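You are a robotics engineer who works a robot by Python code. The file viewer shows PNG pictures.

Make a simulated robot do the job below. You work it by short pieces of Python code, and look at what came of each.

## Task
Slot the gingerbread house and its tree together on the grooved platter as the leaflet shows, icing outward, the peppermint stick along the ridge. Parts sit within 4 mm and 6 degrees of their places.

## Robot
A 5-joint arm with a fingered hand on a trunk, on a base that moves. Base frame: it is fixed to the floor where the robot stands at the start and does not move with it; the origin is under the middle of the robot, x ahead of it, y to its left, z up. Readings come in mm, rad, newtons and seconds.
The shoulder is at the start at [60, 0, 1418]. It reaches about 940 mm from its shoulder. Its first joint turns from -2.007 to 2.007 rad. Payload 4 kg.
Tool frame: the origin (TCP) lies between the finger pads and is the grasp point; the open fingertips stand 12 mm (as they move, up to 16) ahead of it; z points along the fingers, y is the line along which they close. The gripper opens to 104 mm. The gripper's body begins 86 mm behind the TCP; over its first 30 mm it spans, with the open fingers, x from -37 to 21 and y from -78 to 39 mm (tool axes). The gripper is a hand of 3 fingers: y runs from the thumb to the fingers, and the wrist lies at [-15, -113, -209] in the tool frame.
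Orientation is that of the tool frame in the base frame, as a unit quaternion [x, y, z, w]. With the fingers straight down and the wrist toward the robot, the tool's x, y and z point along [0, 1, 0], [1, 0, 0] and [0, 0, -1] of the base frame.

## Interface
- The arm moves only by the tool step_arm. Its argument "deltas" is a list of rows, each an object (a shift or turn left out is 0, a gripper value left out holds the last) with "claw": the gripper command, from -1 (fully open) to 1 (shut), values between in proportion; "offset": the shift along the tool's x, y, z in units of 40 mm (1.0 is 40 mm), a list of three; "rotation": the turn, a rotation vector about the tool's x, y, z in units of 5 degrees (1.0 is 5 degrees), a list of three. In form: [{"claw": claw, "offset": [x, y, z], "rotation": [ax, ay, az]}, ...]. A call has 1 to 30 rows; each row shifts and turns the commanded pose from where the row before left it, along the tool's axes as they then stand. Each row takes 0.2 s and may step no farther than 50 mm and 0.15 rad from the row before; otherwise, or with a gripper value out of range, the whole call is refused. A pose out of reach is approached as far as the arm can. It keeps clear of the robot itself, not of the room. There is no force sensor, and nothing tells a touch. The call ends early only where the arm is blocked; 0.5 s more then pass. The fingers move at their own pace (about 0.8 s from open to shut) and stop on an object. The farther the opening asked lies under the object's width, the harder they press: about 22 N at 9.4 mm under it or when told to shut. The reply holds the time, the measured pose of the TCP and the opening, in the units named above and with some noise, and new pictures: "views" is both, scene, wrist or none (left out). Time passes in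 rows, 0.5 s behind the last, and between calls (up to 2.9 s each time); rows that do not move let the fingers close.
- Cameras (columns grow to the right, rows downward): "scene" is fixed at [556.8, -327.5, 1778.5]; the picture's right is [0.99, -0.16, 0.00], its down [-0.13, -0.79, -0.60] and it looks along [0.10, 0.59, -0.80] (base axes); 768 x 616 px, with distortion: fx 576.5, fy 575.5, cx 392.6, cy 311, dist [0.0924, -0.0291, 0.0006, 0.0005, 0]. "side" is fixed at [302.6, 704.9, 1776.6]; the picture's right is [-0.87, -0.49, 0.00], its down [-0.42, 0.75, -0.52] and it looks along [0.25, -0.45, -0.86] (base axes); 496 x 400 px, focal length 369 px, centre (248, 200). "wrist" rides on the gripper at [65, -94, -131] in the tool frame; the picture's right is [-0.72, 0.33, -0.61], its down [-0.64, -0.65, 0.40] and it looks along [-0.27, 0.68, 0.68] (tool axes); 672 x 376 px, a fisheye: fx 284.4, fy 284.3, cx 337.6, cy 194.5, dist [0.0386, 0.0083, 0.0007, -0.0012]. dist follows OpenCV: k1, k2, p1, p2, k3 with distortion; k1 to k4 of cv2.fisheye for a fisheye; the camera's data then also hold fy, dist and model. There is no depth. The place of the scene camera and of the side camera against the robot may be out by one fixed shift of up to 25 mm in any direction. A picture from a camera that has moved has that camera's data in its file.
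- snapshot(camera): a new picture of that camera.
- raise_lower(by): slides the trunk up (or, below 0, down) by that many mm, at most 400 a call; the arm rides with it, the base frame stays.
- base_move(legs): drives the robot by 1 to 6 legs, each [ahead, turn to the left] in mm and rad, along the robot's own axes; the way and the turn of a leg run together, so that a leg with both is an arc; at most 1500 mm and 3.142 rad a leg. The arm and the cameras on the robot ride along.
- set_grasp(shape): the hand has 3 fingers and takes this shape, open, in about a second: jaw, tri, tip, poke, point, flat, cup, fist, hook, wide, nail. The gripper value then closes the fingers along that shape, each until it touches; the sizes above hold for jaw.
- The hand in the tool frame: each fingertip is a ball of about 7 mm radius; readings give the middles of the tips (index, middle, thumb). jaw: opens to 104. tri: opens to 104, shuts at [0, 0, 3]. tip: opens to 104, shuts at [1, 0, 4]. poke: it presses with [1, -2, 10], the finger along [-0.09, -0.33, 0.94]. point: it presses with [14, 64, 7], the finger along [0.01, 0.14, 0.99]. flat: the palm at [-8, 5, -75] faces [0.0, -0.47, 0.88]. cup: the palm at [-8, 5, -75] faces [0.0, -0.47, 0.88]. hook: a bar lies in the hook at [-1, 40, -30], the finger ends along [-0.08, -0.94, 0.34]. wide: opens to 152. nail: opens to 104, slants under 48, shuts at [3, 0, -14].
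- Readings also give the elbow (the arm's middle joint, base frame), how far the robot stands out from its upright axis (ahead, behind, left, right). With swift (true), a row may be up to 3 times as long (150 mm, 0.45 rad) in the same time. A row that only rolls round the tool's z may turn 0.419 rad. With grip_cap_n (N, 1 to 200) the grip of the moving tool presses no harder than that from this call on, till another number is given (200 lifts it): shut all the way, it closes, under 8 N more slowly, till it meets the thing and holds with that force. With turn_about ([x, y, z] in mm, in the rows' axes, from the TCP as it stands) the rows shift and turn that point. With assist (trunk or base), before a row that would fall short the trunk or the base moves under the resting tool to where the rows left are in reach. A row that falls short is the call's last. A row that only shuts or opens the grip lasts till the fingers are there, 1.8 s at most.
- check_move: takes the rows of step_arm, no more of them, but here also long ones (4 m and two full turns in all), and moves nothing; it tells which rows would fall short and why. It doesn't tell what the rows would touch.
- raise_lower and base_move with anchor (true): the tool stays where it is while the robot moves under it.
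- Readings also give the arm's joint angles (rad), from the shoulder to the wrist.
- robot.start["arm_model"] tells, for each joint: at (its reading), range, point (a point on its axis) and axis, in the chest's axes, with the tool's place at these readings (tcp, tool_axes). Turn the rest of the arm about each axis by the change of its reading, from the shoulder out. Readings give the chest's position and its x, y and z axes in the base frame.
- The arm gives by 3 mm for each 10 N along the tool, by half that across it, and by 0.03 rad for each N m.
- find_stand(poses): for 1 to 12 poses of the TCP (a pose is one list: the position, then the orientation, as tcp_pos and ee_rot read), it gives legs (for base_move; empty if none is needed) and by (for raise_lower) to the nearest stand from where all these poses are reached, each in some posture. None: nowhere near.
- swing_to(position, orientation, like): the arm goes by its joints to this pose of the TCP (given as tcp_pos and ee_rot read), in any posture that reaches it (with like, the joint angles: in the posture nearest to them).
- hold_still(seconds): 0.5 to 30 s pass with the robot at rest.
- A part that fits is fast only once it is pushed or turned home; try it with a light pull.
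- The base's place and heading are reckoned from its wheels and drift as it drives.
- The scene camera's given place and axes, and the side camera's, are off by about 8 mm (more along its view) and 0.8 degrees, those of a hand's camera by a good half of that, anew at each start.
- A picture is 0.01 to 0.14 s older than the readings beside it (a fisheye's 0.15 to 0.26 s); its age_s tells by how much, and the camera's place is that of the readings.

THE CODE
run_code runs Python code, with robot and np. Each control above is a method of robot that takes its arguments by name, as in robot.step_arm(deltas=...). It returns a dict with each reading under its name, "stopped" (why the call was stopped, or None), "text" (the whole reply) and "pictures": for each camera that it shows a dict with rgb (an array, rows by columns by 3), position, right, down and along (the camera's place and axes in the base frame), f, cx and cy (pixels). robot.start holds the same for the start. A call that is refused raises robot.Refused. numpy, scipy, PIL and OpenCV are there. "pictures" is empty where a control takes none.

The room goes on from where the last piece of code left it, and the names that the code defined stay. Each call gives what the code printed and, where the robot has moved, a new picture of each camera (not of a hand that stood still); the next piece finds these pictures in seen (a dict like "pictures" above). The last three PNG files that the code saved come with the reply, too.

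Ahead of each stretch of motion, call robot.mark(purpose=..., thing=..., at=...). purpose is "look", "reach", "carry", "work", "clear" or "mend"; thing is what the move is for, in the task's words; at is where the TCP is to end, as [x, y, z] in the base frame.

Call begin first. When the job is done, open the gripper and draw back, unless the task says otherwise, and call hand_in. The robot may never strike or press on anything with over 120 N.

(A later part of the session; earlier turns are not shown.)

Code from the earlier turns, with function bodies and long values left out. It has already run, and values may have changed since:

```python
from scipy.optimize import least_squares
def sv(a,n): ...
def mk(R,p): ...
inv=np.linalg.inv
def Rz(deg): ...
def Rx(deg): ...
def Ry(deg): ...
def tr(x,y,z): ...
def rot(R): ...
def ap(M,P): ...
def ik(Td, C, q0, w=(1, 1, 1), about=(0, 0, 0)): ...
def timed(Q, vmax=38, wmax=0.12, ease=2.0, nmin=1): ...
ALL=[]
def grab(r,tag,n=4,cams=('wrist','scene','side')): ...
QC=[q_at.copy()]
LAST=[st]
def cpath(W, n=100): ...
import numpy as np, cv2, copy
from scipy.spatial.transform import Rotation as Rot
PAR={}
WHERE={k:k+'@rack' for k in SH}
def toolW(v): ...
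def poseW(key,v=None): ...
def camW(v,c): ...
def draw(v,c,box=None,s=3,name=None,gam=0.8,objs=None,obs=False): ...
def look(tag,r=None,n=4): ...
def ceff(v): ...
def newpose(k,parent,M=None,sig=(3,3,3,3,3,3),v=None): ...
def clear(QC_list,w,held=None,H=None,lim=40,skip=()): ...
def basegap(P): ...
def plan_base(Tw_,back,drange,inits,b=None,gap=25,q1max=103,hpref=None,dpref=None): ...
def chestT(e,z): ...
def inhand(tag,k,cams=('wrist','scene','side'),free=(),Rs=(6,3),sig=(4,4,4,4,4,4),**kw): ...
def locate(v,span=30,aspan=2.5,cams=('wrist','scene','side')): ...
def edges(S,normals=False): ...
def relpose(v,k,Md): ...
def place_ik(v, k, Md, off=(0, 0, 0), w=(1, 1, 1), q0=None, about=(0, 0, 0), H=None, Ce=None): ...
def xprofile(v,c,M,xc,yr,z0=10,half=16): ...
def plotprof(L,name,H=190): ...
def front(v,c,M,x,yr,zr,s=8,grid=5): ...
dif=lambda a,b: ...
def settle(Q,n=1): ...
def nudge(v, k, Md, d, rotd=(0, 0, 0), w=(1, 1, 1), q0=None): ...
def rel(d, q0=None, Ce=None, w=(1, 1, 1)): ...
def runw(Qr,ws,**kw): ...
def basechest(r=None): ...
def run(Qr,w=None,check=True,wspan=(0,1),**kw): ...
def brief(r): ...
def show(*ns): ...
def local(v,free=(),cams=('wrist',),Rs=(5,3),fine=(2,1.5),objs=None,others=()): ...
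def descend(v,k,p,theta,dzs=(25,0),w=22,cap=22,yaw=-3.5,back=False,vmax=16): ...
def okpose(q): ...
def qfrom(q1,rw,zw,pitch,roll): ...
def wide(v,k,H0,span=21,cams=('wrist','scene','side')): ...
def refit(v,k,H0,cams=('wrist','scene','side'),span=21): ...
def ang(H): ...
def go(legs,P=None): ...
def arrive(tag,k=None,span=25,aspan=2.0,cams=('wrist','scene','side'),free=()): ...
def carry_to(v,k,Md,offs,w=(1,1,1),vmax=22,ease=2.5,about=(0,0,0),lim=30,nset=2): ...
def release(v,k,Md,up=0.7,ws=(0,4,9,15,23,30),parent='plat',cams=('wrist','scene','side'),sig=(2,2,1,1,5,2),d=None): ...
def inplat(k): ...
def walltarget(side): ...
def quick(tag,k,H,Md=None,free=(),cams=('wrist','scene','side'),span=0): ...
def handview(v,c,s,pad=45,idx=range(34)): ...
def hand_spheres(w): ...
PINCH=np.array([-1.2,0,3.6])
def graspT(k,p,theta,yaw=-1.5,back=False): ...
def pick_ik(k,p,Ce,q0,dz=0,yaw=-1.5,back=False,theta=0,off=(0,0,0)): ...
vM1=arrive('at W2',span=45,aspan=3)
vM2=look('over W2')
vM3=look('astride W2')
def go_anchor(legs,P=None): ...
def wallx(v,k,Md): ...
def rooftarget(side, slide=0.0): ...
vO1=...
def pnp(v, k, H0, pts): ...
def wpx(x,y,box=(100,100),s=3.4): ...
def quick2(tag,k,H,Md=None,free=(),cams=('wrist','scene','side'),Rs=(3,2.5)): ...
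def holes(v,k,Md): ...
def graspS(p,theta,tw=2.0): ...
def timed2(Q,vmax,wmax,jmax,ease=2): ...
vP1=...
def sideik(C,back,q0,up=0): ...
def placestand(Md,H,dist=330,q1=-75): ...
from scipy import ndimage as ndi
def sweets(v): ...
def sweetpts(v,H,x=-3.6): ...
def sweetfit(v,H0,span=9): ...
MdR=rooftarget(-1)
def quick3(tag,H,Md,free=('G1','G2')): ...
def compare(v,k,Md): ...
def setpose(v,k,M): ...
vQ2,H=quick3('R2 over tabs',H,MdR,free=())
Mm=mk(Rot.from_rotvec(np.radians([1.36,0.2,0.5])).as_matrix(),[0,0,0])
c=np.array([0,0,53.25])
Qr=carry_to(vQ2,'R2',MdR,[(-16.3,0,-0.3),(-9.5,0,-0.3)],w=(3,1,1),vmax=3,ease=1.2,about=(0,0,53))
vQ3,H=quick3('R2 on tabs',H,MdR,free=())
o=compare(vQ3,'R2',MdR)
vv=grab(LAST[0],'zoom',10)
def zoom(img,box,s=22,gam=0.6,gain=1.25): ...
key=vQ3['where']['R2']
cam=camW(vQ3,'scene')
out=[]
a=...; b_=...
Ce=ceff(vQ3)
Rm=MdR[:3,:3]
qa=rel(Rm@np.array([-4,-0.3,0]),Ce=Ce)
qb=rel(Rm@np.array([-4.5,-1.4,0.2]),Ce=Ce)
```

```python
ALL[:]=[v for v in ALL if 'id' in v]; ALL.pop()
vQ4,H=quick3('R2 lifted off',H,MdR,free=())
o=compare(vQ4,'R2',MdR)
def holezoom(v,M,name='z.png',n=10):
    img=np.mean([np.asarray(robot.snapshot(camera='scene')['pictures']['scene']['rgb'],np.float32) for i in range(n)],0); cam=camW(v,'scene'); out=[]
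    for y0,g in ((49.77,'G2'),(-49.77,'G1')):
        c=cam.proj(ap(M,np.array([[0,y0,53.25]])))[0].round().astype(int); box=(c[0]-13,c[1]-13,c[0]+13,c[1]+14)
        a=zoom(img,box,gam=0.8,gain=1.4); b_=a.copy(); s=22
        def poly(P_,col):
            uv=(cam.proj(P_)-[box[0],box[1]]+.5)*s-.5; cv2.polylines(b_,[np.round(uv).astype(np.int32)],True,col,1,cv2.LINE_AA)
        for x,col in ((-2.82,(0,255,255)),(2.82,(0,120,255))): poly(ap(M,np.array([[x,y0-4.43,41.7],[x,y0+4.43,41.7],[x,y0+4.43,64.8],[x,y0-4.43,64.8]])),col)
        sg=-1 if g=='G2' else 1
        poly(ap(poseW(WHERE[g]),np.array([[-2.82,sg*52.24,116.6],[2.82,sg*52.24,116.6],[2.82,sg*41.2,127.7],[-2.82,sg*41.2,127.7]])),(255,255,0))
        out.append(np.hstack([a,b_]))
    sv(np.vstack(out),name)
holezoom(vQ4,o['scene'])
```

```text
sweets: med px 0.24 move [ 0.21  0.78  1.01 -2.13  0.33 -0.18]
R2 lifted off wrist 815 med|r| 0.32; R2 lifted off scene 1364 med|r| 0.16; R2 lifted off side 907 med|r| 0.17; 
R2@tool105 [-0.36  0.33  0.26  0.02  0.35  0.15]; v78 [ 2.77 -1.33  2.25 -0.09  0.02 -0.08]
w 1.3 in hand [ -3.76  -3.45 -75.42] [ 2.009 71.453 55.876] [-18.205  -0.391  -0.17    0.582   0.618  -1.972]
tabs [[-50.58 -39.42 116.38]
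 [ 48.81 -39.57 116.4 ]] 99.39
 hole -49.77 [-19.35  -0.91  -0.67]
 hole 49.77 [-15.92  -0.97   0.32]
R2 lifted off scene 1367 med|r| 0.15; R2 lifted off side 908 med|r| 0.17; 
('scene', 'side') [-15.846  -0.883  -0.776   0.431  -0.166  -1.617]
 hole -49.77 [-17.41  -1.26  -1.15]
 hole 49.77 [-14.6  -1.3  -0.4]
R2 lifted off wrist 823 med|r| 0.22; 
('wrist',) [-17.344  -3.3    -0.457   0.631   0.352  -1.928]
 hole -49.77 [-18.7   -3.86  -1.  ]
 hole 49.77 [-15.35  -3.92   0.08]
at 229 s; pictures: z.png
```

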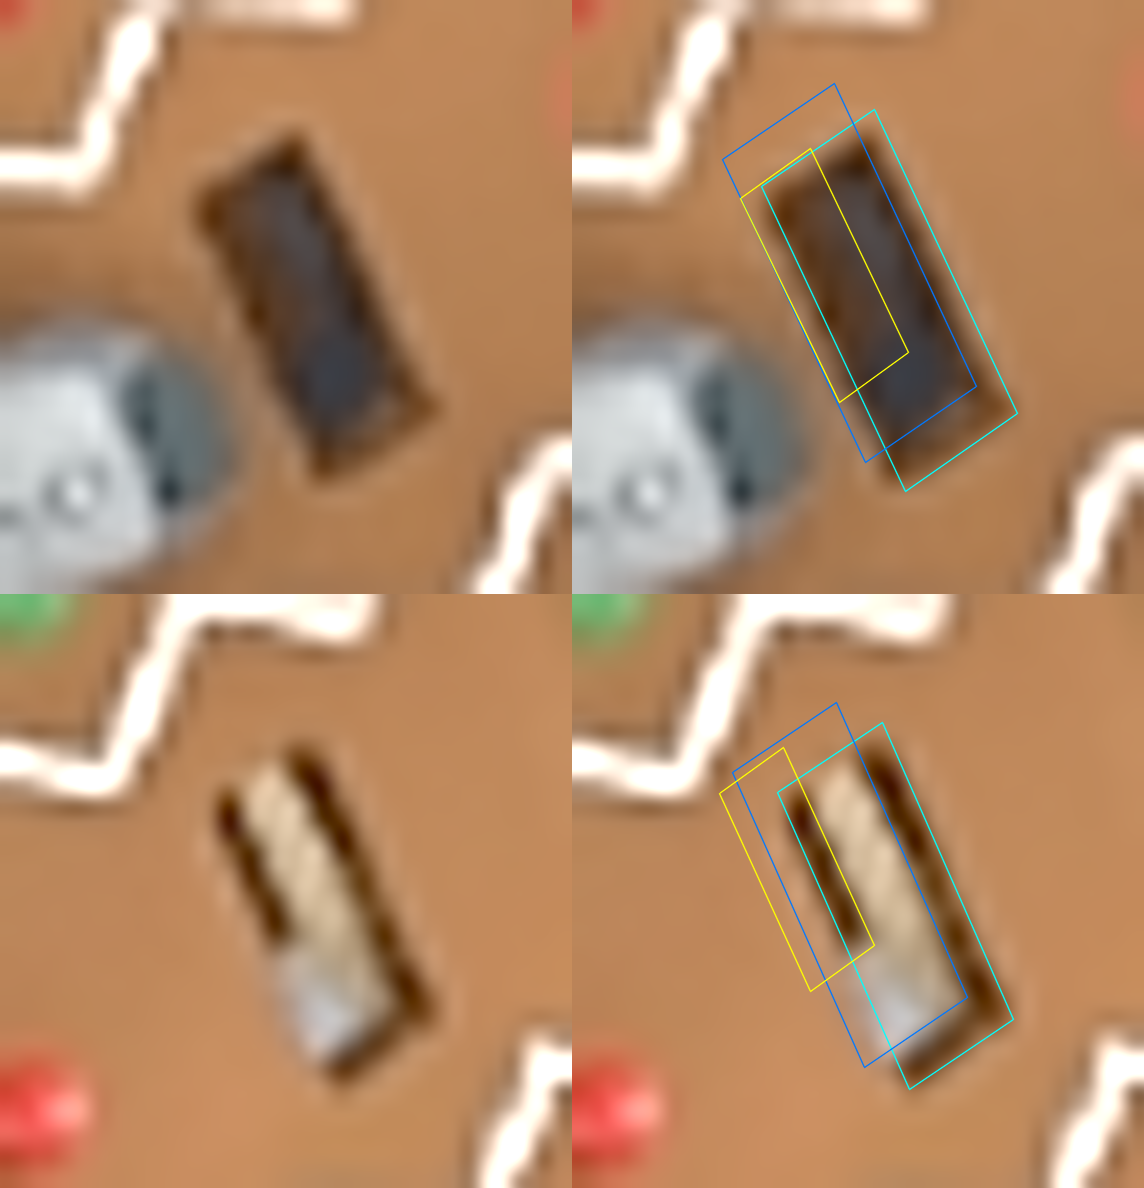

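```python
robot.mark(purpose='carry',thing='second roof panel',at=(MdR@inv(H))[:3,3].tolist())
Ce=ceff(vQ4); qb=rel(Rm@np.array([10,-0.1,0]),Ce=Ce)
Qr=timed(cpath([QC[0],qb]),vmax=3,ease=1.2)
r=run(settle(Qr,2))
vQ5,H=quick3('R2 second try',H,MdR,free=())
o=compare(vQ5,'R2',MdR); holezoom(vQ5,o['scene'])
```

```text
t 230.8 stopped None tcp [639.5, 5.6, 989.7] w 1.3 tips [[6.5, 5.4, 2.9], [-10.8, 5.0, 3.4], [0.3, -9.3, 3.3]] q [-1.3    1.061  2.169 -1.07  -2.272] chest z 1335.4
 q err (deg) [-0.205 -0.105  0.103  0.11   0.279]
sweets: med px 0.22 move [-0.05  0.33  0.74  0.49 -0.36  0.53]
R2 second try wrist 810 med|r| 0.36; R2 second try scene 1379 med|r| 0.16; R2 second try side 921 med|r| 0.18; 
R2@tool106 [-0.24  0.69  0.44 -0.1   0.38  0.29]; v79 [ 2.23 -1.42  2.48 -0.04  0.04 -0.06]
w 1.3 in hand [ -3.83  -3.17 -74.9 ] [ 1.908 71.391 55.776] [-7.719 -1.291  0.548 -0.174  0.345 -1.773]
tabs [[-50.58 -39.42 116.38]
 [ 48.81 -39.57 116.4 ]] 99.39
 hole -49.77 [-8.94 -1.11  0.7 ]
 hole 49.77 [-5.86 -1.16  0.39]
R2 second try scene 1380 med|r| 0.16; R2 second try side 922 med|r| 0.17; 
('scene', 'side') [-4.901 -1.926 -0.07  -0.28  -0.53  -1.394]
 hole -49.77 [-6.6  -1.64  0.17]
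 hole 49.77 [-4.18 -1.67 -0.31]
R2 second try wrist 828 med|r| 0.24; 
('wrist',) [-7.125 -4.08   0.162  0.002  0.066 -1.957]
 hole -49.77 [-8.76 -4.05  0.16]
 hole 49.77 [-5.36 -4.11  0.16]
at 231 s; pictures: scene, wrist, side, z.png
```

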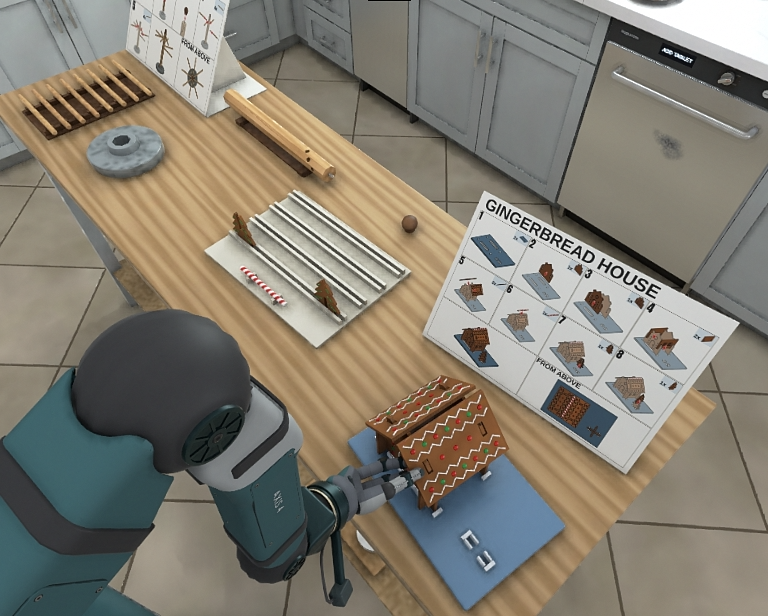

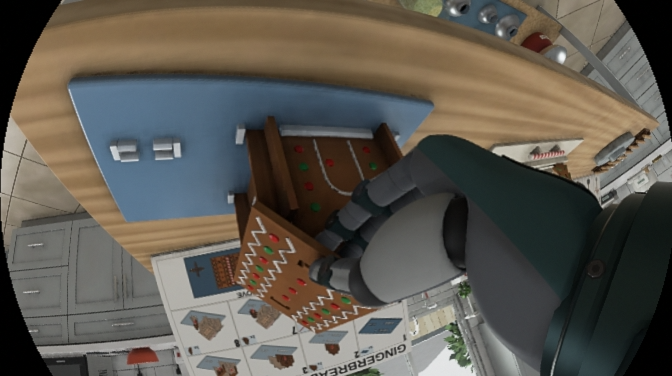

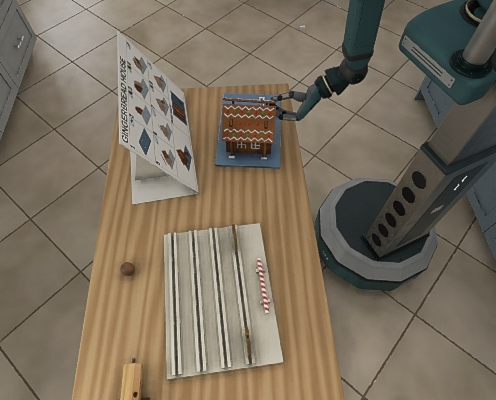

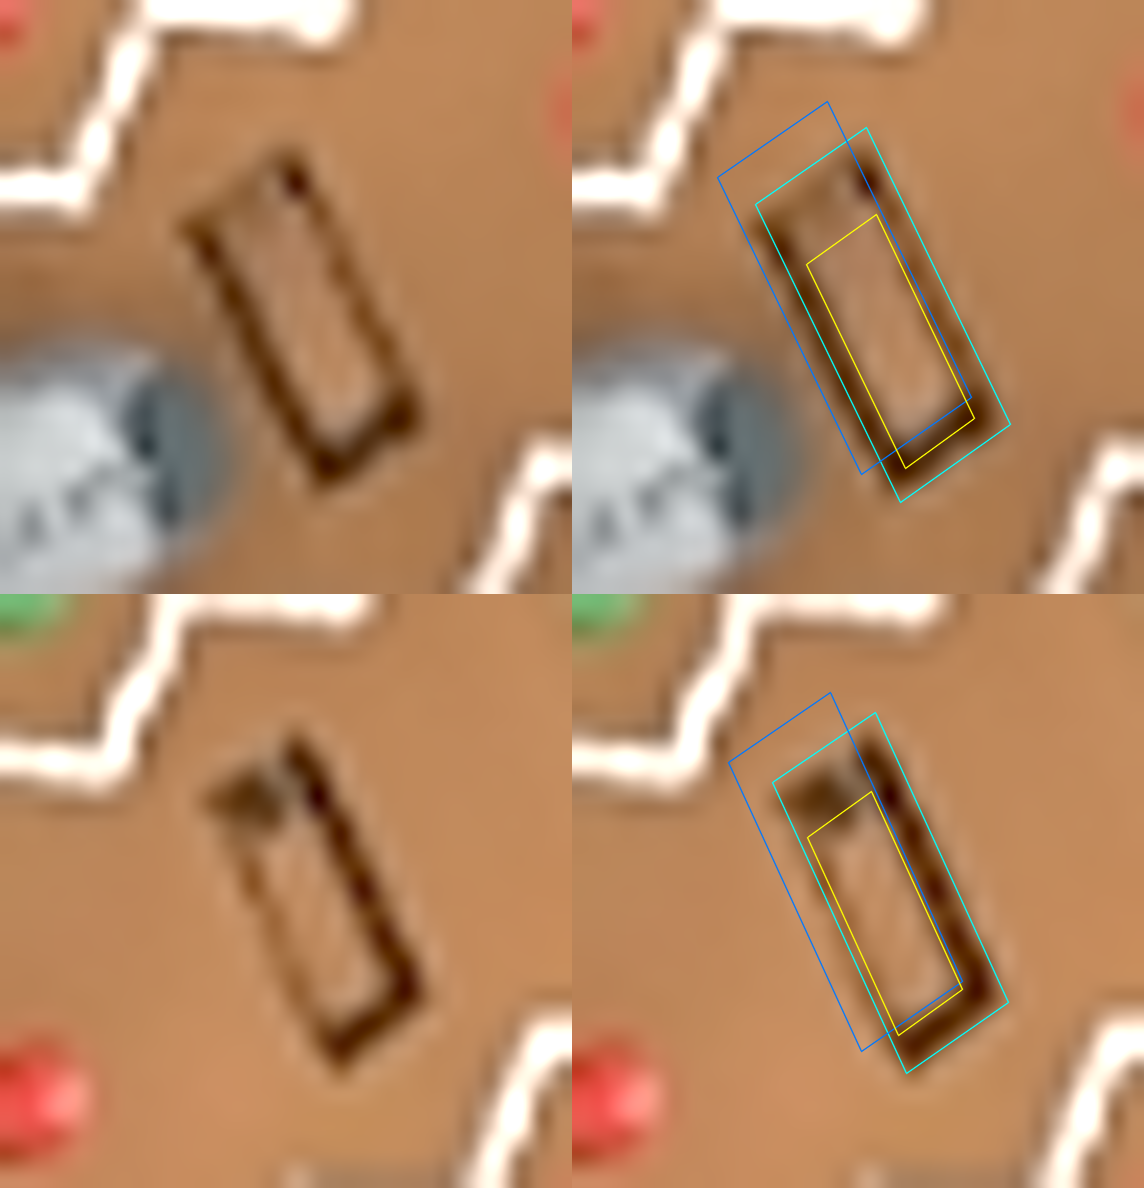

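```python
Qr=carry_to(vQ5,'R2',MdR,[(0.2,-0.4,-0.4)],w=(2,1,1),vmax=2.8,ease=1.2,about=(0,0,53)); print(len(Qr))
r=run(Qr)
vQ6,H=quick3('R2 seated',H,MdR,free=())
o=compare(vQ6,'R2',MdR)
a=draw(vQ6,'scene',(360,365,530,520),5); b_=draw(vQ6,'scene',(360,365,530,520),5,objs=[]); sv(np.hstack([a,b_]),'s2.png'); draw(vQ6,'wrist',(180,60,520,376),3.2,'w.png')
```

```text
resid [ 0.151  0.568 -0.79 ] {'part-G1': (-0.1, 4), 'hand-G2': (3.3, 0, 11), 'part-G2': (-0.5, 4), 'hand-W1': (19.1, 4, 0), 'part-W1': (9.1, 4), 'hand-R1': (24.8, 0, 14), 'part-R1': (0.7, 3)}
7
t 232.1 stopped None tcp [636.5, 9.8, 985.9] w 1.3 tips [[6.5, 5.4, 2.9], [-10.8, 5.0, 3.4], [0.3, -9.3, 3.3]] q [-1.307  1.063  2.162 -1.051 -2.267] chest z 1335.3
 q err (deg) [-0.148 -0.279  0.2    0.034  0.562]
sweets: med px 0.31 move [ 0.27  0.07  0.5  -0.18  0.05  0.26]
R2 seated wrist 848 med|r| 0.34; R2 seated scene 1366 med|r| 0.16; R2 seated side 919 med|r| 0.17; 
R2@tool107 [-0.24  0.76  0.53 -0.01  0.15  0.26]; v80 [ 2.99 -2.07  2.75 -0.05  0.02 -0.05]
w 1.3 in hand [ -3.88  -3.55 -74.94] [ 2.305 71.021 55.652] [-0.592 -0.054  0.218  0.313  0.137 -0.53 ]
tabs [[-50.58 -39.42 116.38]
 [ 48.81 -39.57 116.4 ]] 99.39
 hole -49.77 [-0.93 -0.34 -0.05]
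 hole 49.77 [-0.01 -0.35  0.49]
R2 seated scene 1365 med|r| 0.15; R2 seated side 906 med|r| 0.17; 
('scene', 'side') [ 3.228 -1.278 -1.203  0.091 -0.859 -0.648]
 hole -49.77 [ 1.87 -1.35 -1.29]
 hole 49.77 [ 2.99 -1.36 -1.13]
R2 seated wrist 837 med|r| 0.31; 
('wrist',) [ 0.146 -2.686 -0.215  0.276  0.033 -0.78 ]
 hole -49.77 [-0.5  -2.94 -0.46]
 hole 49.77 [ 0.85 -2.95  0.02]
at 232 s; pictures: scene, wrist, side, s2.png, w.png
```

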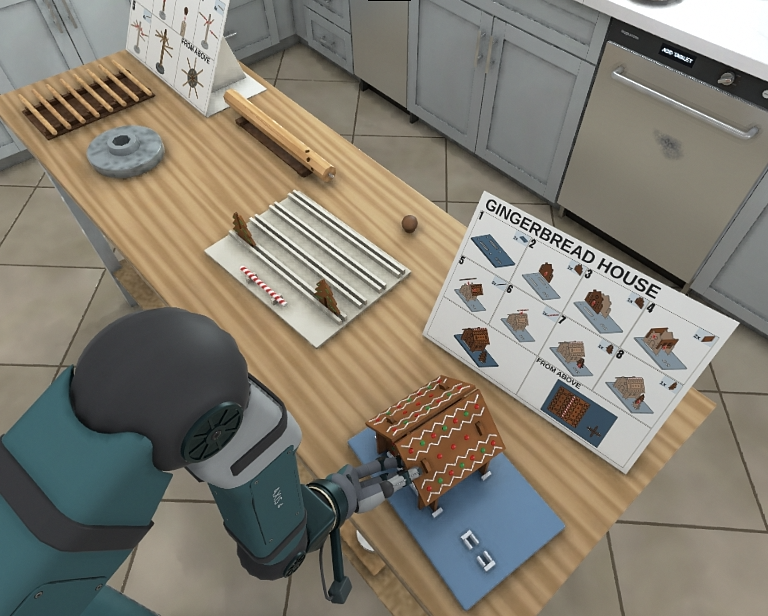

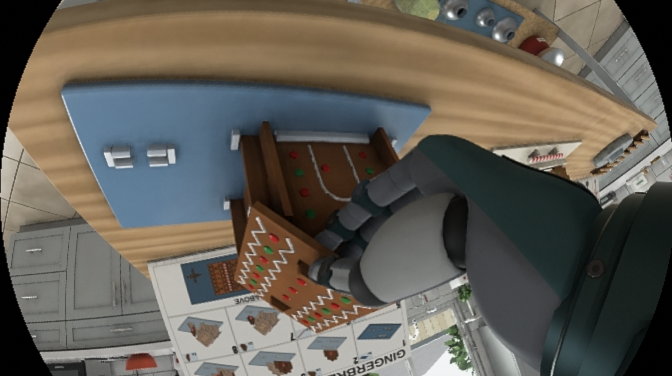

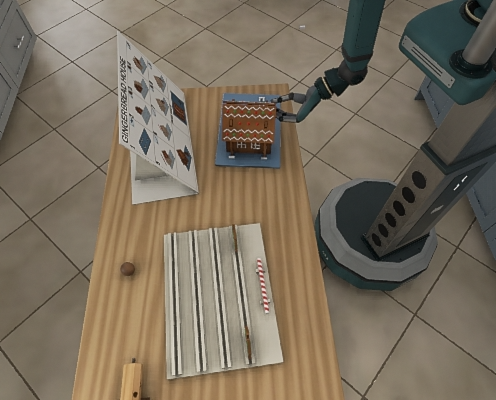

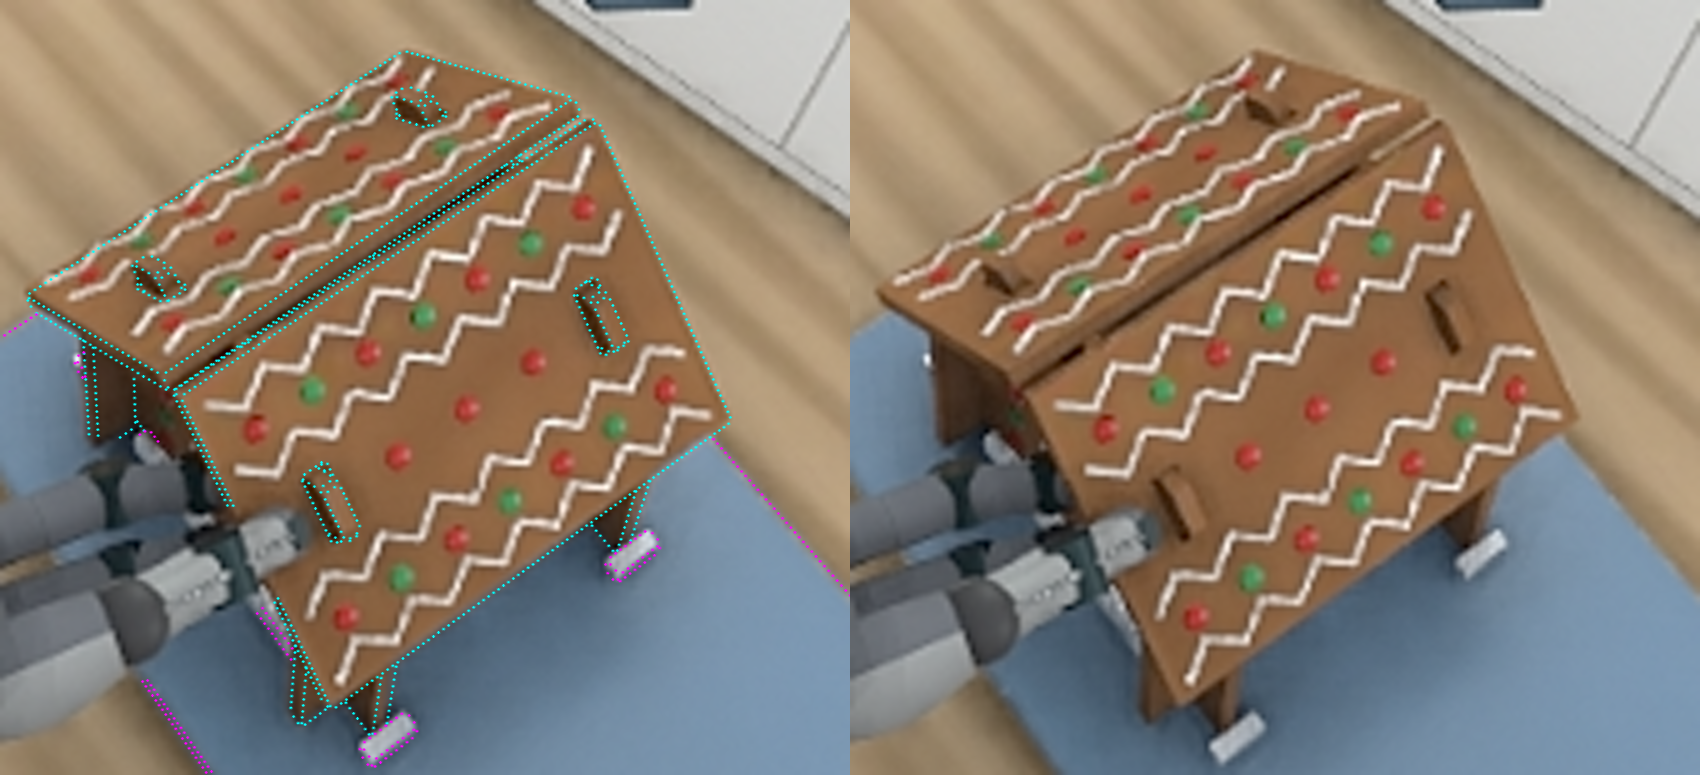

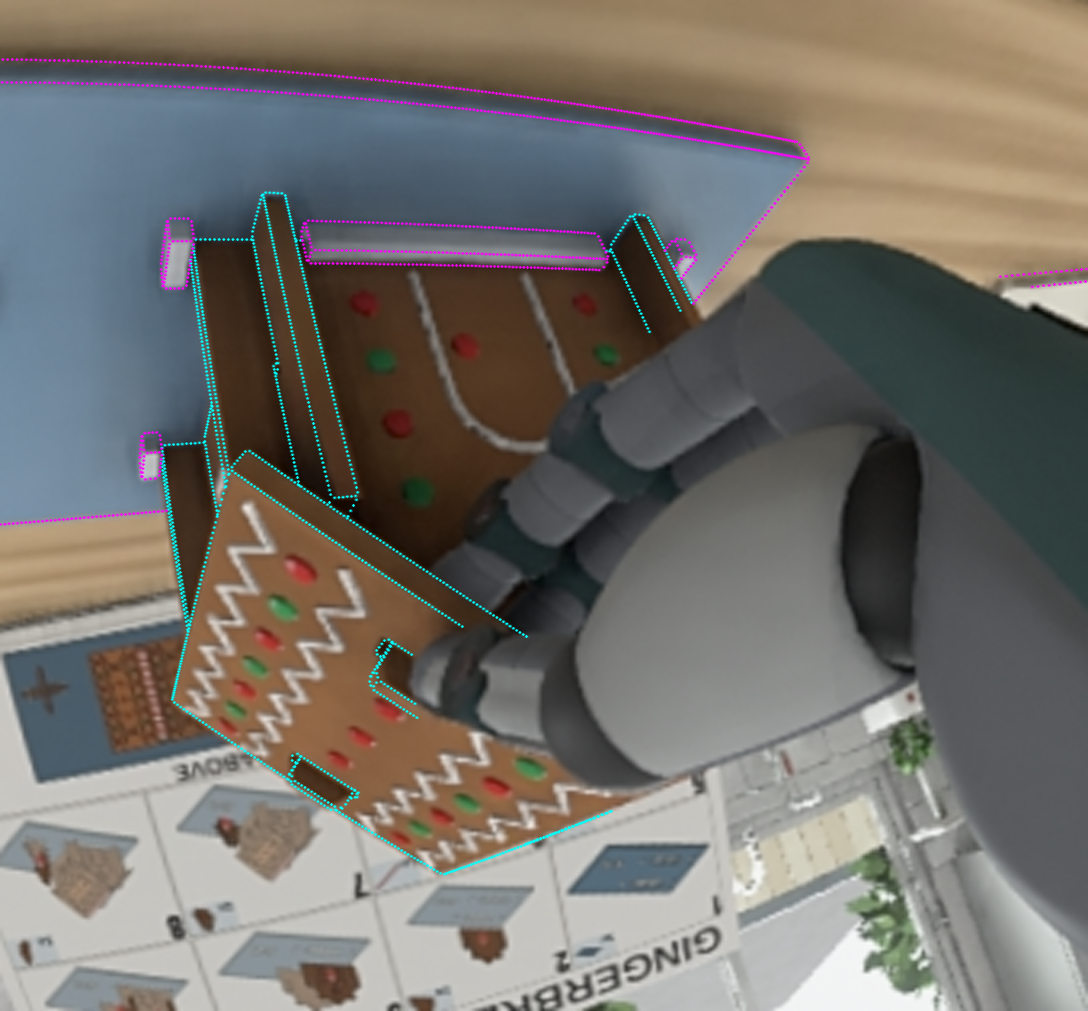

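```python
robot.mark(purpose='clear',thing='second roof panel',at=(toolW(vQ6)[:3,3]+MdR[:3,1]*45).tolist())
M=poseW(WHERE['R2'],vQ6); Ce=ceff(vQ6); q1=rel(Rm@np.array([0.5,0.3,0]),Ce=Ce)
r=runw([QC[0]]+[q1]*5,(0,4,9,15,21))
vQ7=look('R2 released'); PAR['v%d'%vQ7['id']][:]=PAR['v%d'%vQ6['id']]
key=newpose('R2','plat',M=M,v=vQ7,sig=(1.5,1.5,1.5,1,1,1))
local(vQ7,free=[key],cams=('wrist','scene','side'),Rs=(3,2.5)); print(relpose(vQ7,'R2',MdR)); holes(vQ7,'R2',MdR)
a=draw(vQ7,'scene',(360,365,530,520),5); b_=draw(vQ7,'scene',(360,365,530,520),5,objs=[]); sv(np.hstack([a,b_]),'s2.png'); draw(vQ7,'wrist',(180,60,520,376),3.2,'w.png')
```

```text
t 233.8 stopped None tcp [634.6, 10.9, 985.1] w 20.8 tips [[5.6, 16.6, 3.5], [-10.9, 17.4, 4.5], [0.5, -18.4, 2.9]] q [-1.309  1.066  2.161 -1.052 -2.267] chest z 1335.4
R2 released wrist 832 med|r| 0.29; R2 released scene 1364 med|r| 0.16; R2 released side 923 med|r| 0.17; 
R2@plat108 [ 0.21  0.45 -0.36  0.33 -0.1   0.06]; v81 [ 1.39 -2.55  2.14 -0.04  0.   -0.03]
[-0.383  0.392 -0.141  0.641  0.034 -0.471]
 hole -49.77 [-0.76 -0.2  -0.7 ]
 hole 49.77 [ 0.06 -0.21  0.41]
at 234 s; pictures: scene, wrist, side, s2.png, w.png
```

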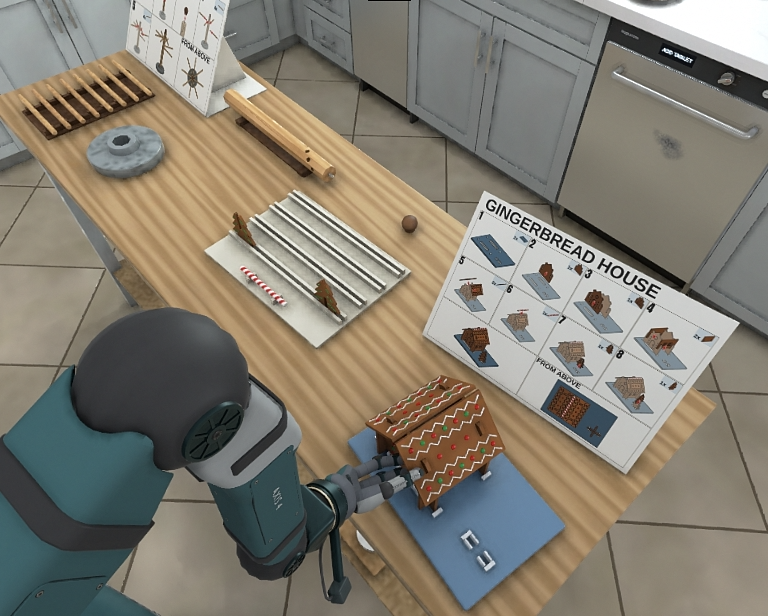

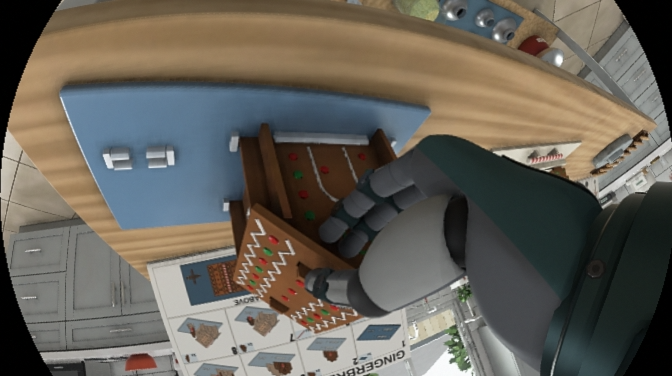

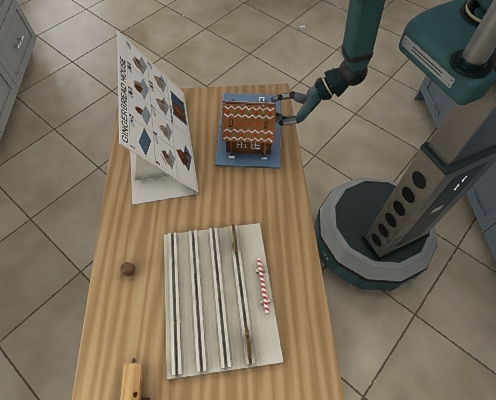

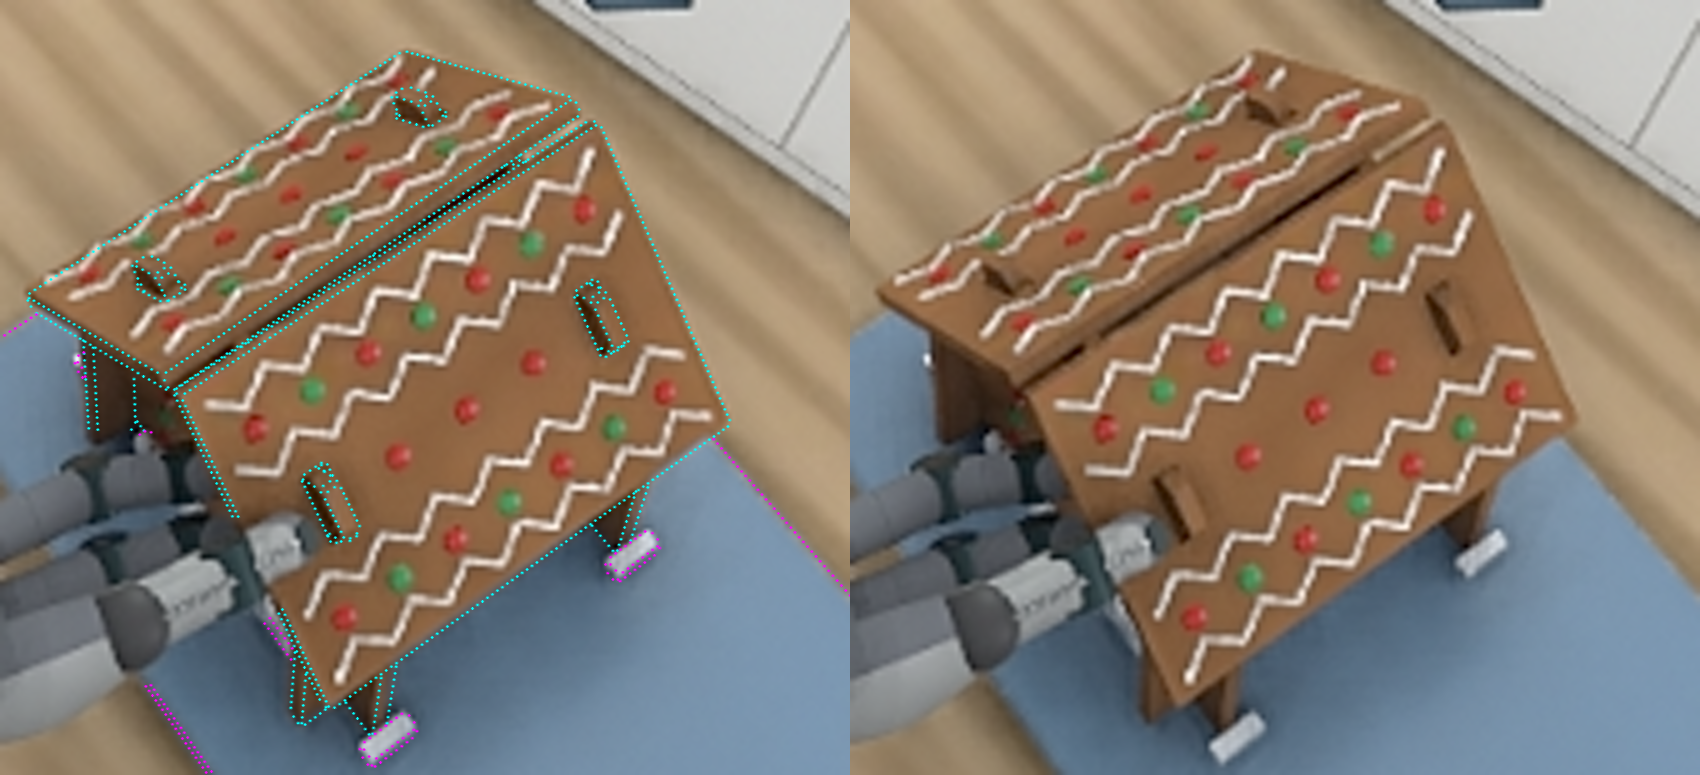

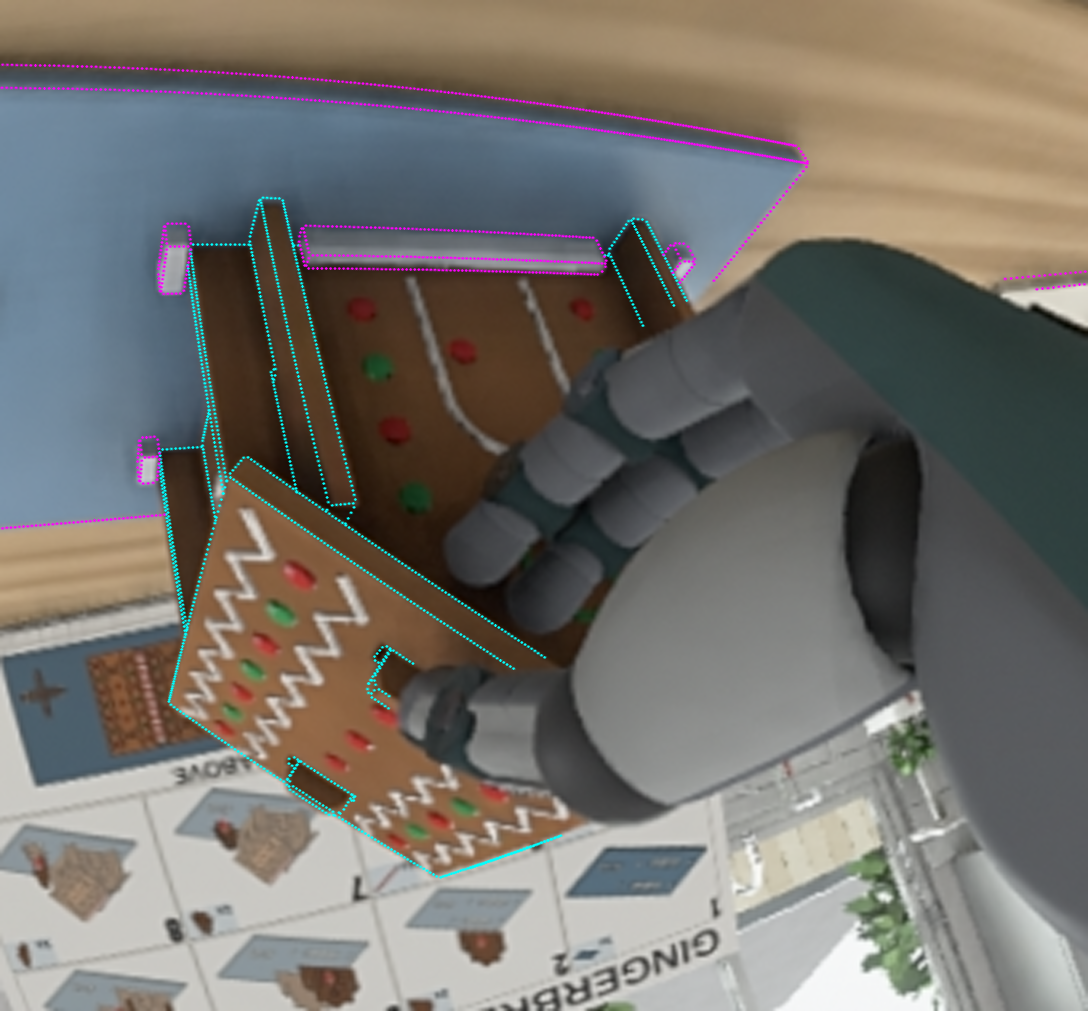

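```python
Mr=poseW('rack'); ims=[]
VS=[(vM2,'wrist'),(vM3,'wrist'),(vO1,'wrist'),(vP1,'wrist'),(vQ7,'scene'),(vQ7,'side')]
def stickbox(v,c,M,half=80,pad=8):
    uv=camW(v,c).proj(ap(M,np.array([[0,y,z] for y in(-half,half) for z in(-18,10)]))); lo=np.maximum(uv.min(0)-pad,0).astype(int); hi=(uv.max(0)+pad).astype(int); return (lo[0],lo[1],hi[0],hi[1])
MS=Mr@tr(19.5,0,18)
for v,c in VS:
    box=stickbox(v,c,MS); s=min(600/(box[2]-box[0]),560/(box[3]-box[1])); a=zoom(v[c]['rgb'],box,s,1,1); cam=camW(v,c)
    for y in np.arange(-68,69,8):
        p=(cam.proj(ap(MS,np.array([[0,y,0]])))[0]-box[:2]+.5)*s-.5; cv2.circle(a,(int(p[0]),int(p[1])),1,(0,0,255),-1)
    z=np.zeros((570,610,3),np.uint8); z[:a.shape[0],:a.shape[1]]=a; ims.append(z); print(box,s)
sv(np.vstack([np.hstack(ims[:3]),np.hstack(ims[3:])]),'z.png')
```

```text
(np.int64(170), np.int64(79), np.int64(293), np.int64(205)) 4.444444444444445
(np.int64(191), np.int64(30), np.int64(339), np.int64(183)) 3.6601307189542482
(np.int64(111), np.int64(250), np.int64(225), np.int64(325)) 5.2631578947368425
(np.int64(131), np.int64(270), np.int64(184), np.int64(323)) 10.566037735849056
(np.int64(228), np.int64(252), np.int64(298), np.int64(320)) 8.235294117647058
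(np.int64(249), np.int64(244), np.int64(275), np.int64(326)) 6.829268292682927
at 234 s; pictures: z.png
```

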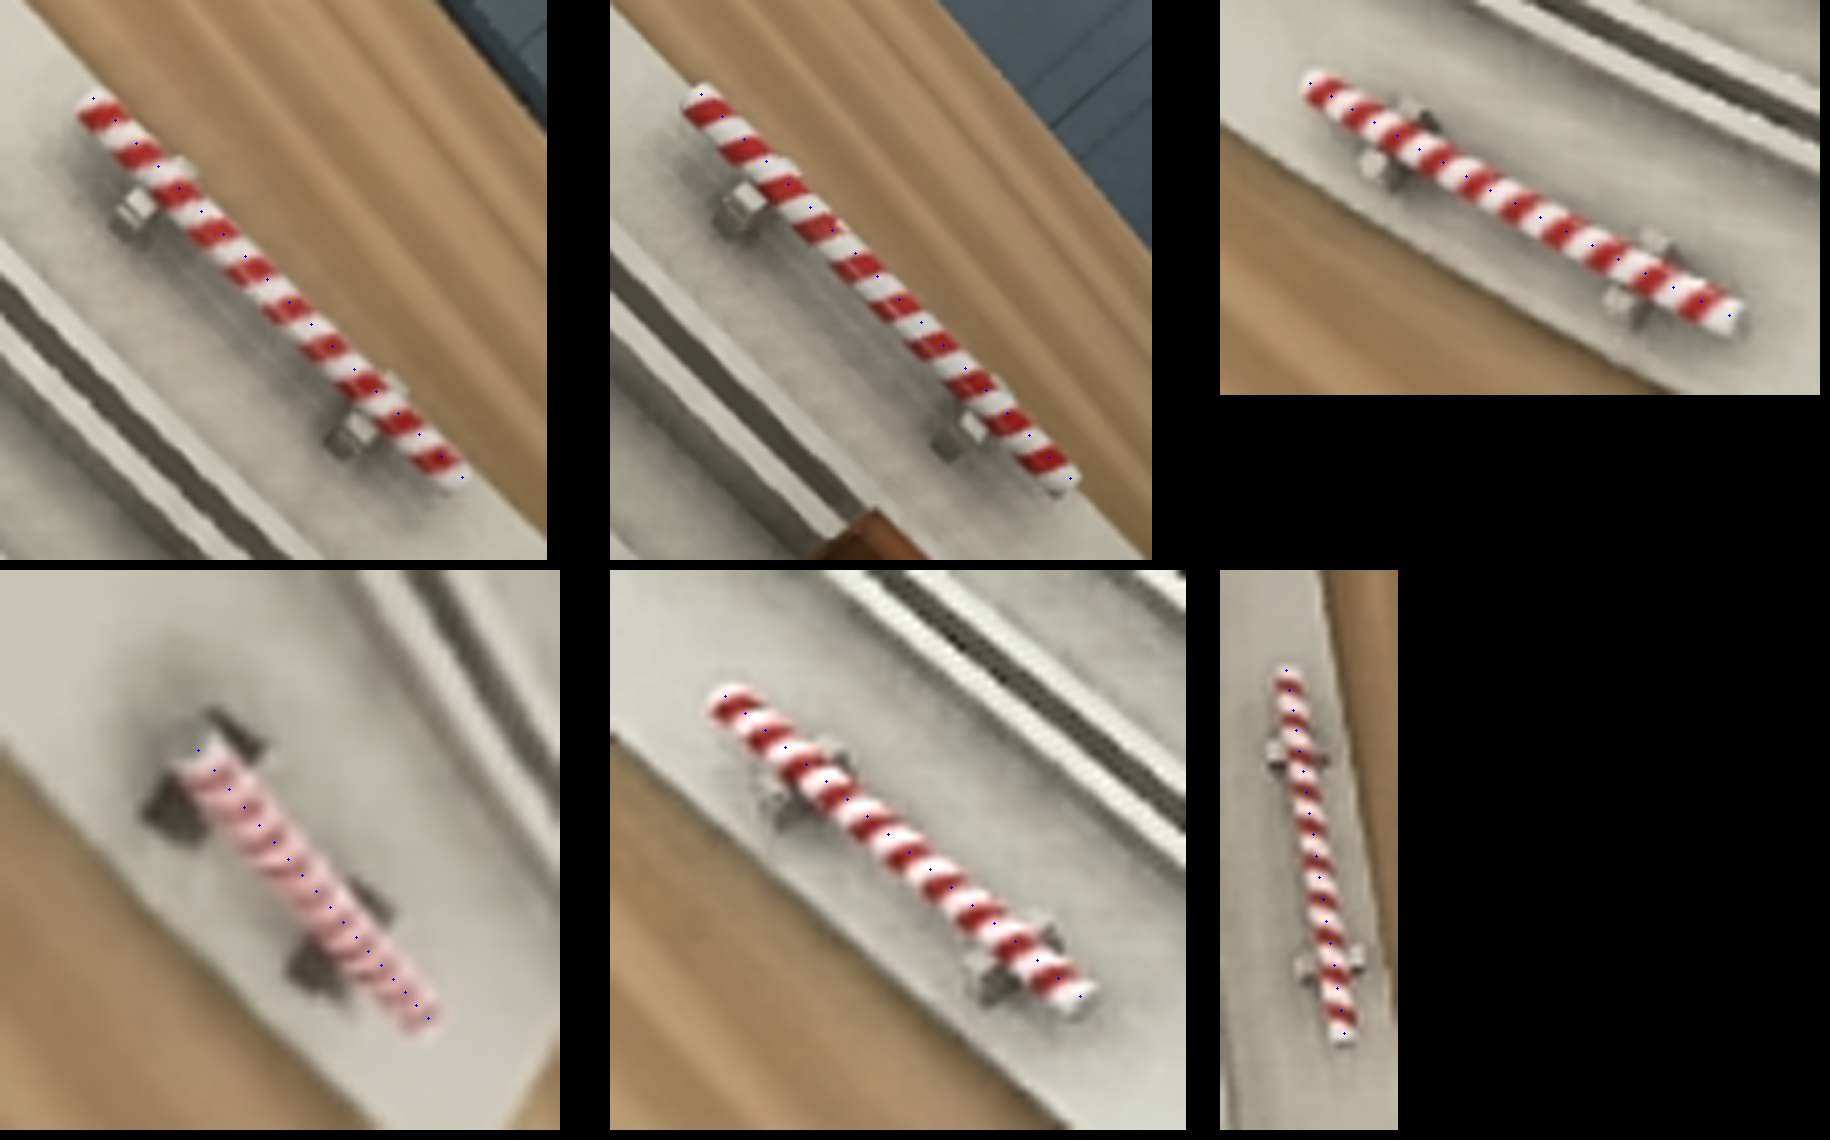

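```python
STK=dict(r=5.0,pitch=13.8,k=0.45)
psi=np.radians(np.arange(0,360,7.5))
def ringuv(cam,M,S=None):
    S=S or STK; out=[]; o=ap(inv(M),np.array(cam.pos)); n=np.c_[np.cos(psi),0*psi,np.sin(psi)]
    Pp=np.stack([n*S['r']+np.c_[0*psi,(i-4.5)*S['pitch']+S['k']*S['r']*np.cos(psi),0*psi] for i in range(10)])
    d=o-Pp; d/=np.linalg.norm(d,axis=-1,keepdims=True); w=np.maximum(0,(d*n).sum(-1)); c=(Pp*w[...,None]).sum(1)/w.sum(1)[:,None]
    return cam.proj(ap(M,c))
def redness(img):
    im=np.asarray(img,np.float32); return (im[...,0]-0.5*(im[...,1]+im[...,2]))/(im[...,0]+0.5*(im[...,1]+im[...,2])+8)
def rings(v,c,M,thr=0.3,maxd=None):
    cam=camW(v,c); uv=ringuv(cam,M); rd=redness(v[c]['rgb']); im=np.asarray(v[c]['rgb'],np.float32)
    m=(rd>thr)&(im[...,1]-im[...,2]<0.22*(im[...,0]-im[...,2])); sp=np.linalg.norm(np.diff(uv,axis=0),axis=1).mean()
    near=np.zeros(m.shape,np.uint8); cv2.polylines(near,[np.round(uv).astype(np.int32)],False,1,int(sp*1.9)); L,n=ndi.label(m&(near>0)); B=[]
    for i in range(1,n+1):
        yy,xx=np.nonzero(L==i); w=rd[yy,xx]-thr*0.7
        if len(xx)>=3: B.append(((xx*w).sum()/w.sum(),(yy*w).sum()/w.sum(),len(xx)))
    B=np.array(B); out=[]
    if len(B)==0: return out
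    for i,p in enumerate(uv):
        d=np.linalg.norm(B[:,:2]-p,axis=1); j=d.argmin()
        if d[j]<(maxd or 0.45*sp): out.append((i,B[j,:2],B[j,2]))
    return out
def stickM(M0,x): return M0@mk(Rot.from_rotvec(np.radians([x[3],0,x[5]])).as_matrix()@Ry(x[4]),x[:3])
def stickfit(VS,M0,shape=False,wts=None,prior=(20,20,20,20,200,20),skip=None,thr=0.3):
    for it in range(2):
        obs=[(camW(v,c),[o for o in rings(v,c,M0,thr if c=='wrist' else 0.2) if not(skip and (c,o[0]) in skip)]) for v,c in VS]
        def f(x):
            S=dict(STK,pitch=x[6],k=x[7]) if shape else STK; M=stickM(M0,x); R=[x[:6]/np.array(prior)*0.3]
            for cam,ob in obs:
                if ob: R.append((ringuv(cam,M,S)[[o[0] for o in ob]]-np.array([o[1] for o in ob])).ravel())
            return np.concatenate(R)
        s_=least_squares(f,np.r_[np.zeros(6),[STK['pitch'],STK['k']] if shape else []],loss='soft_l1',f_scale=0.3); M0=stickM(M0,s_.x)
        if shape: STK.update(pitch=s_.x[6],k=s_.x[7])
    for (v,c),(cam,ob) in zip(VS,obs):
        if ob: e=ringuv(cam,M0)[[o[0] for o in ob]]-np.array([o[1] for o in ob]); print(' ',v['tag'],c,[o[0] for o in ob],'mean',e.mean(0).round(2),'rms',np.sqrt((e**2).mean()).round(2),'area',[int(o[2]) for o in ob])
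    return M0
VS=[(vM1,'wrist'),(vM2,'wrist'),(vM3,'wrist'),(vO1,'wrist'),(vQ7,'scene'),(vQ7,'side')]
for ph in (0,180):
    STK.update(pitch=13.8,k=0.45); MS1=stickfit(VS,Mr@tr(20,1,17)@rot(Ry(ph+20)),shape=True); Mx=inv(Mr)@MS1; print(Mx[:3,3],Mx[:3,1],Mx[:3,0],STK)
```

```text
at W2 wrist [0, 1, 2, 3, 4, 5, 6, 7, 8, 9] mean [-0.05  0.07] rms 0.24 area [17, 16, 20, 16, 15, 8, 15, 18, 15, 17]
  over W2 wrist [0, 1, 2, 3, 4, 5, 6, 7, 8, 9] mean [ 0.1  -0.09] rms 0.21 area [34, 36, 36, 38, 34, 30, 30, 35, 33, 28]
  astride W2 wrist [0, 1, 2, 3, 4, 5, 6, 7, 8, 9] mean [-0.05  0.03] rms 0.27 area [54, 58, 62, 49, 59, 51, 54, 58, 57, 58]
  front for R1 wrist [0, 1, 2, 3, 4, 5, 6, 7, 8, 9] mean [-0.06 -0.02] rms 0.13 area [20, 21, 19, 20, 20, 16, 17, 18, 15, 14]
  R2 released scene [0, 1, 2, 3, 4, 5, 6, 7, 8, 9] mean [ 0.16 -0.03] rms 0.17 area [11, 12, 11, 11, 11, 10, 11, 10, 10, 10]
  R2 released side [0, 1, 2, 3, 4, 5, 6, 7, 8, 9] mean [0.12 0.04] rms 0.12 area [5, 7, 8, 6, 8, 7, 8, 9, 9, 7]
[19.219 -0.046 15.518] [0.003 1.    0.005] [ 0.988 -0.002 -0.155] {'r': 5.0, 'pitch': np.float64(13.569801238674328), 'k': np.float64(-0.7940468995131047)}
  at W2 wrist [0, 1, 2, 3, 4, 5, 6, 7, 8, 9] mean [-0.09  0.04] rms 0.24 area [17, 16, 20, 16, 15, 8, 15, 18, 15, 17]
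  over W2 wrist [0, 1, 2, 3, 4, 5, 6, 7, 8, 9] mean [ 0.07 -0.1 ] rms 0.21 area [34, 36, 36, 38, 34, 30, 30, 35, 33, 28]
  astride W2 wrist [0, 1, 2, 3, 4, 5, 6, 7, 8, 9] mean [-0.03  0.06] rms 0.27 area [54, 58, 62, 49, 59, 51, 54, 58, 57, 58]
  front for R1 wrist [0, 1, 2, 3, 4, 5, 6, 7, 8, 9] mean [-0.07 -0.02] rms 0.14 area [20, 21, 19, 20, 20, 16, 17, 18, 15, 14]
  R2 released scene [0, 1, 2, 3, 4, 5, 6, 7, 8, 9] mean [ 0.13 -0.05] rms 0.16 area [11, 12, 11, 11, 11, 10, 11, 10, 10, 10]
  R2 released side [0, 1, 2, 3, 4, 5, 6, 7, 8, 9] mean [0.12 0.01] rms 0.12 area [5, 7, 8, 6, 8, 7, 8, 9, 9, 7]
[19.214  0.749 15.503] [0.003 1.    0.004] [-0.994  0.003 -0.106] {'r': 5.0, 'pitch': np.float64(13.570503078319017), 'k': np.float64(0.8540819475363172)}
at 234 s; pictures: none, as the robot has not moved
```

```python
MS=Mr@mk(Rz(-0.17)@Rx(0.25),[19.2,0.35,15.5]); MSspin=MS1.copy()
for v in (vM2,vM3):
    cam=camW(v,'wrist'); o_=ap(inv(MS),np.array(cam.pos)); e=np.array([o_[2],0,-o_[0]]); e/=np.linalg.norm(e); t=np.arange(-9,9.01,0.5); ys=np.arange(-55,55,0.5)
    X=ap(MS,(t[:,None,None]*e+ys[None,:,None]*np.array([0,1,0])).reshape(-1,3)); uv=cam.proj(X).reshape(len(t),len(ys),2).astype(np.float32)
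    g=cv2.remap(np.asarray(v['wrist']['rgb'],np.float32)[...,1],uv[...,0],uv[...,1],1); ph=np.exp(2j*np.pi*ys/13.57); amp=np.abs(((g-g.mean(1,keepdims=True))*ph).mean(1)); print(np.round(amp/amp.max(),2))
def ridge(rad=5.0):
    Mp=inv(poseW('plat')); out=[]
    for x in(-60,60):
        A=[];b_=[]
        for k in('R1','R2'):
            M=Mp@poseW(WHERE[k]); n=M[:3,2]; p=ap(M,[0,0,PAR['roof'][1]]); A.append(n[1:]); b_.append(n@p+rad-n[0]*x)
        out.append(np.r_[x,np.linalg.solve(A,b_)])
    out=np.array(out); y=out[1]-out[0]; y/=np.linalg.norm(y); c=out.mean(0); c[0]=np.mean([(Mp@poseW(WHERE[k]))[0,3] for k in('G1','G2')]); print('ridge',out.round(2),c.round(2))
    y=-y; z=np.array([0,0,1.])-y*y[2]; z/=np.linalg.norm(z); return poseW('plat')@mk(np.c_[np.cross(y,z),y,z],c)
MdS=ridge(); print(inv(poseW('plat'))@MdS)
GS=graspT('S',[0,0,-0.5],0,yaw=-1.0); Tg=MS@GS
legs,P=plan_base(Tg,False,(400,500),[[[-100,-0.4],[-400,0],[0,0.1]],[[-500,-0.4]]+[[0,0],[0,0]]],gap=40,q1max=86)
Cn=chestT(P[-1],1335.4); qg,e=ik(Tg,Cn,[-1.5,1.1,1.7,-0.4,0],about=PINCH); print(qg,e,clear([(qg,Cn)],26,lim=30))
```

```text
[0.02 0.02 0.02 0.04 0.05 0.08 0.12 0.2  0.33 0.5  0.68 0.83 0.93 0.98 1.   1.   0.99 0.97 0.94 0.9  0.85 0.81 0.78 0.76 0.74 0.7  0.61 0.49 0.35 0.22 0.15
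 0.14 0.16 0.17 0.18 0.19 0.19]
[0.01 0.01 0.01 0.01 0.01 0.01 0.05 0.13 0.28 0.49 0.69 0.85 0.95 0.99 1.   0.99 0.97 0.94 0.9  0.84 0.78 0.74 0.73 0.73 0.7  0.63 0.52 0.38 0.23 0.14 0.15
 0.18 0.19 0.19 0.18 0.16 0.12]
ridge [[-60.     0.45 158.04]
 [ 60.    -0.41 156.83]] [ -0.6    0.02 157.44]
[[  0.007  -1.      0.01   -0.596]
 [  1.      0.007  -0.      0.017]
 [ -0.      0.01    1.    157.436]
 [  0.      0.      0.      1.   ]]
legs [[-0.0, -0.34], [-487.735, -0.082], [-1.199, 0.158]] end [-29.8 160.5 -82.7] az 3.3 wrist dist 500 wrist z 1096 lat -0.0 gap 151.0
[-1.501  1.239  1.52  -0.263  0.008] [ 0.    -0.    -0.     0.     0.001 -0.   ] {'hand-table': (13.0, 0, 11), 'hand-rack': (7.6, 0, 11)}
at 234 s; pictures: none, as the robot has not moved
```

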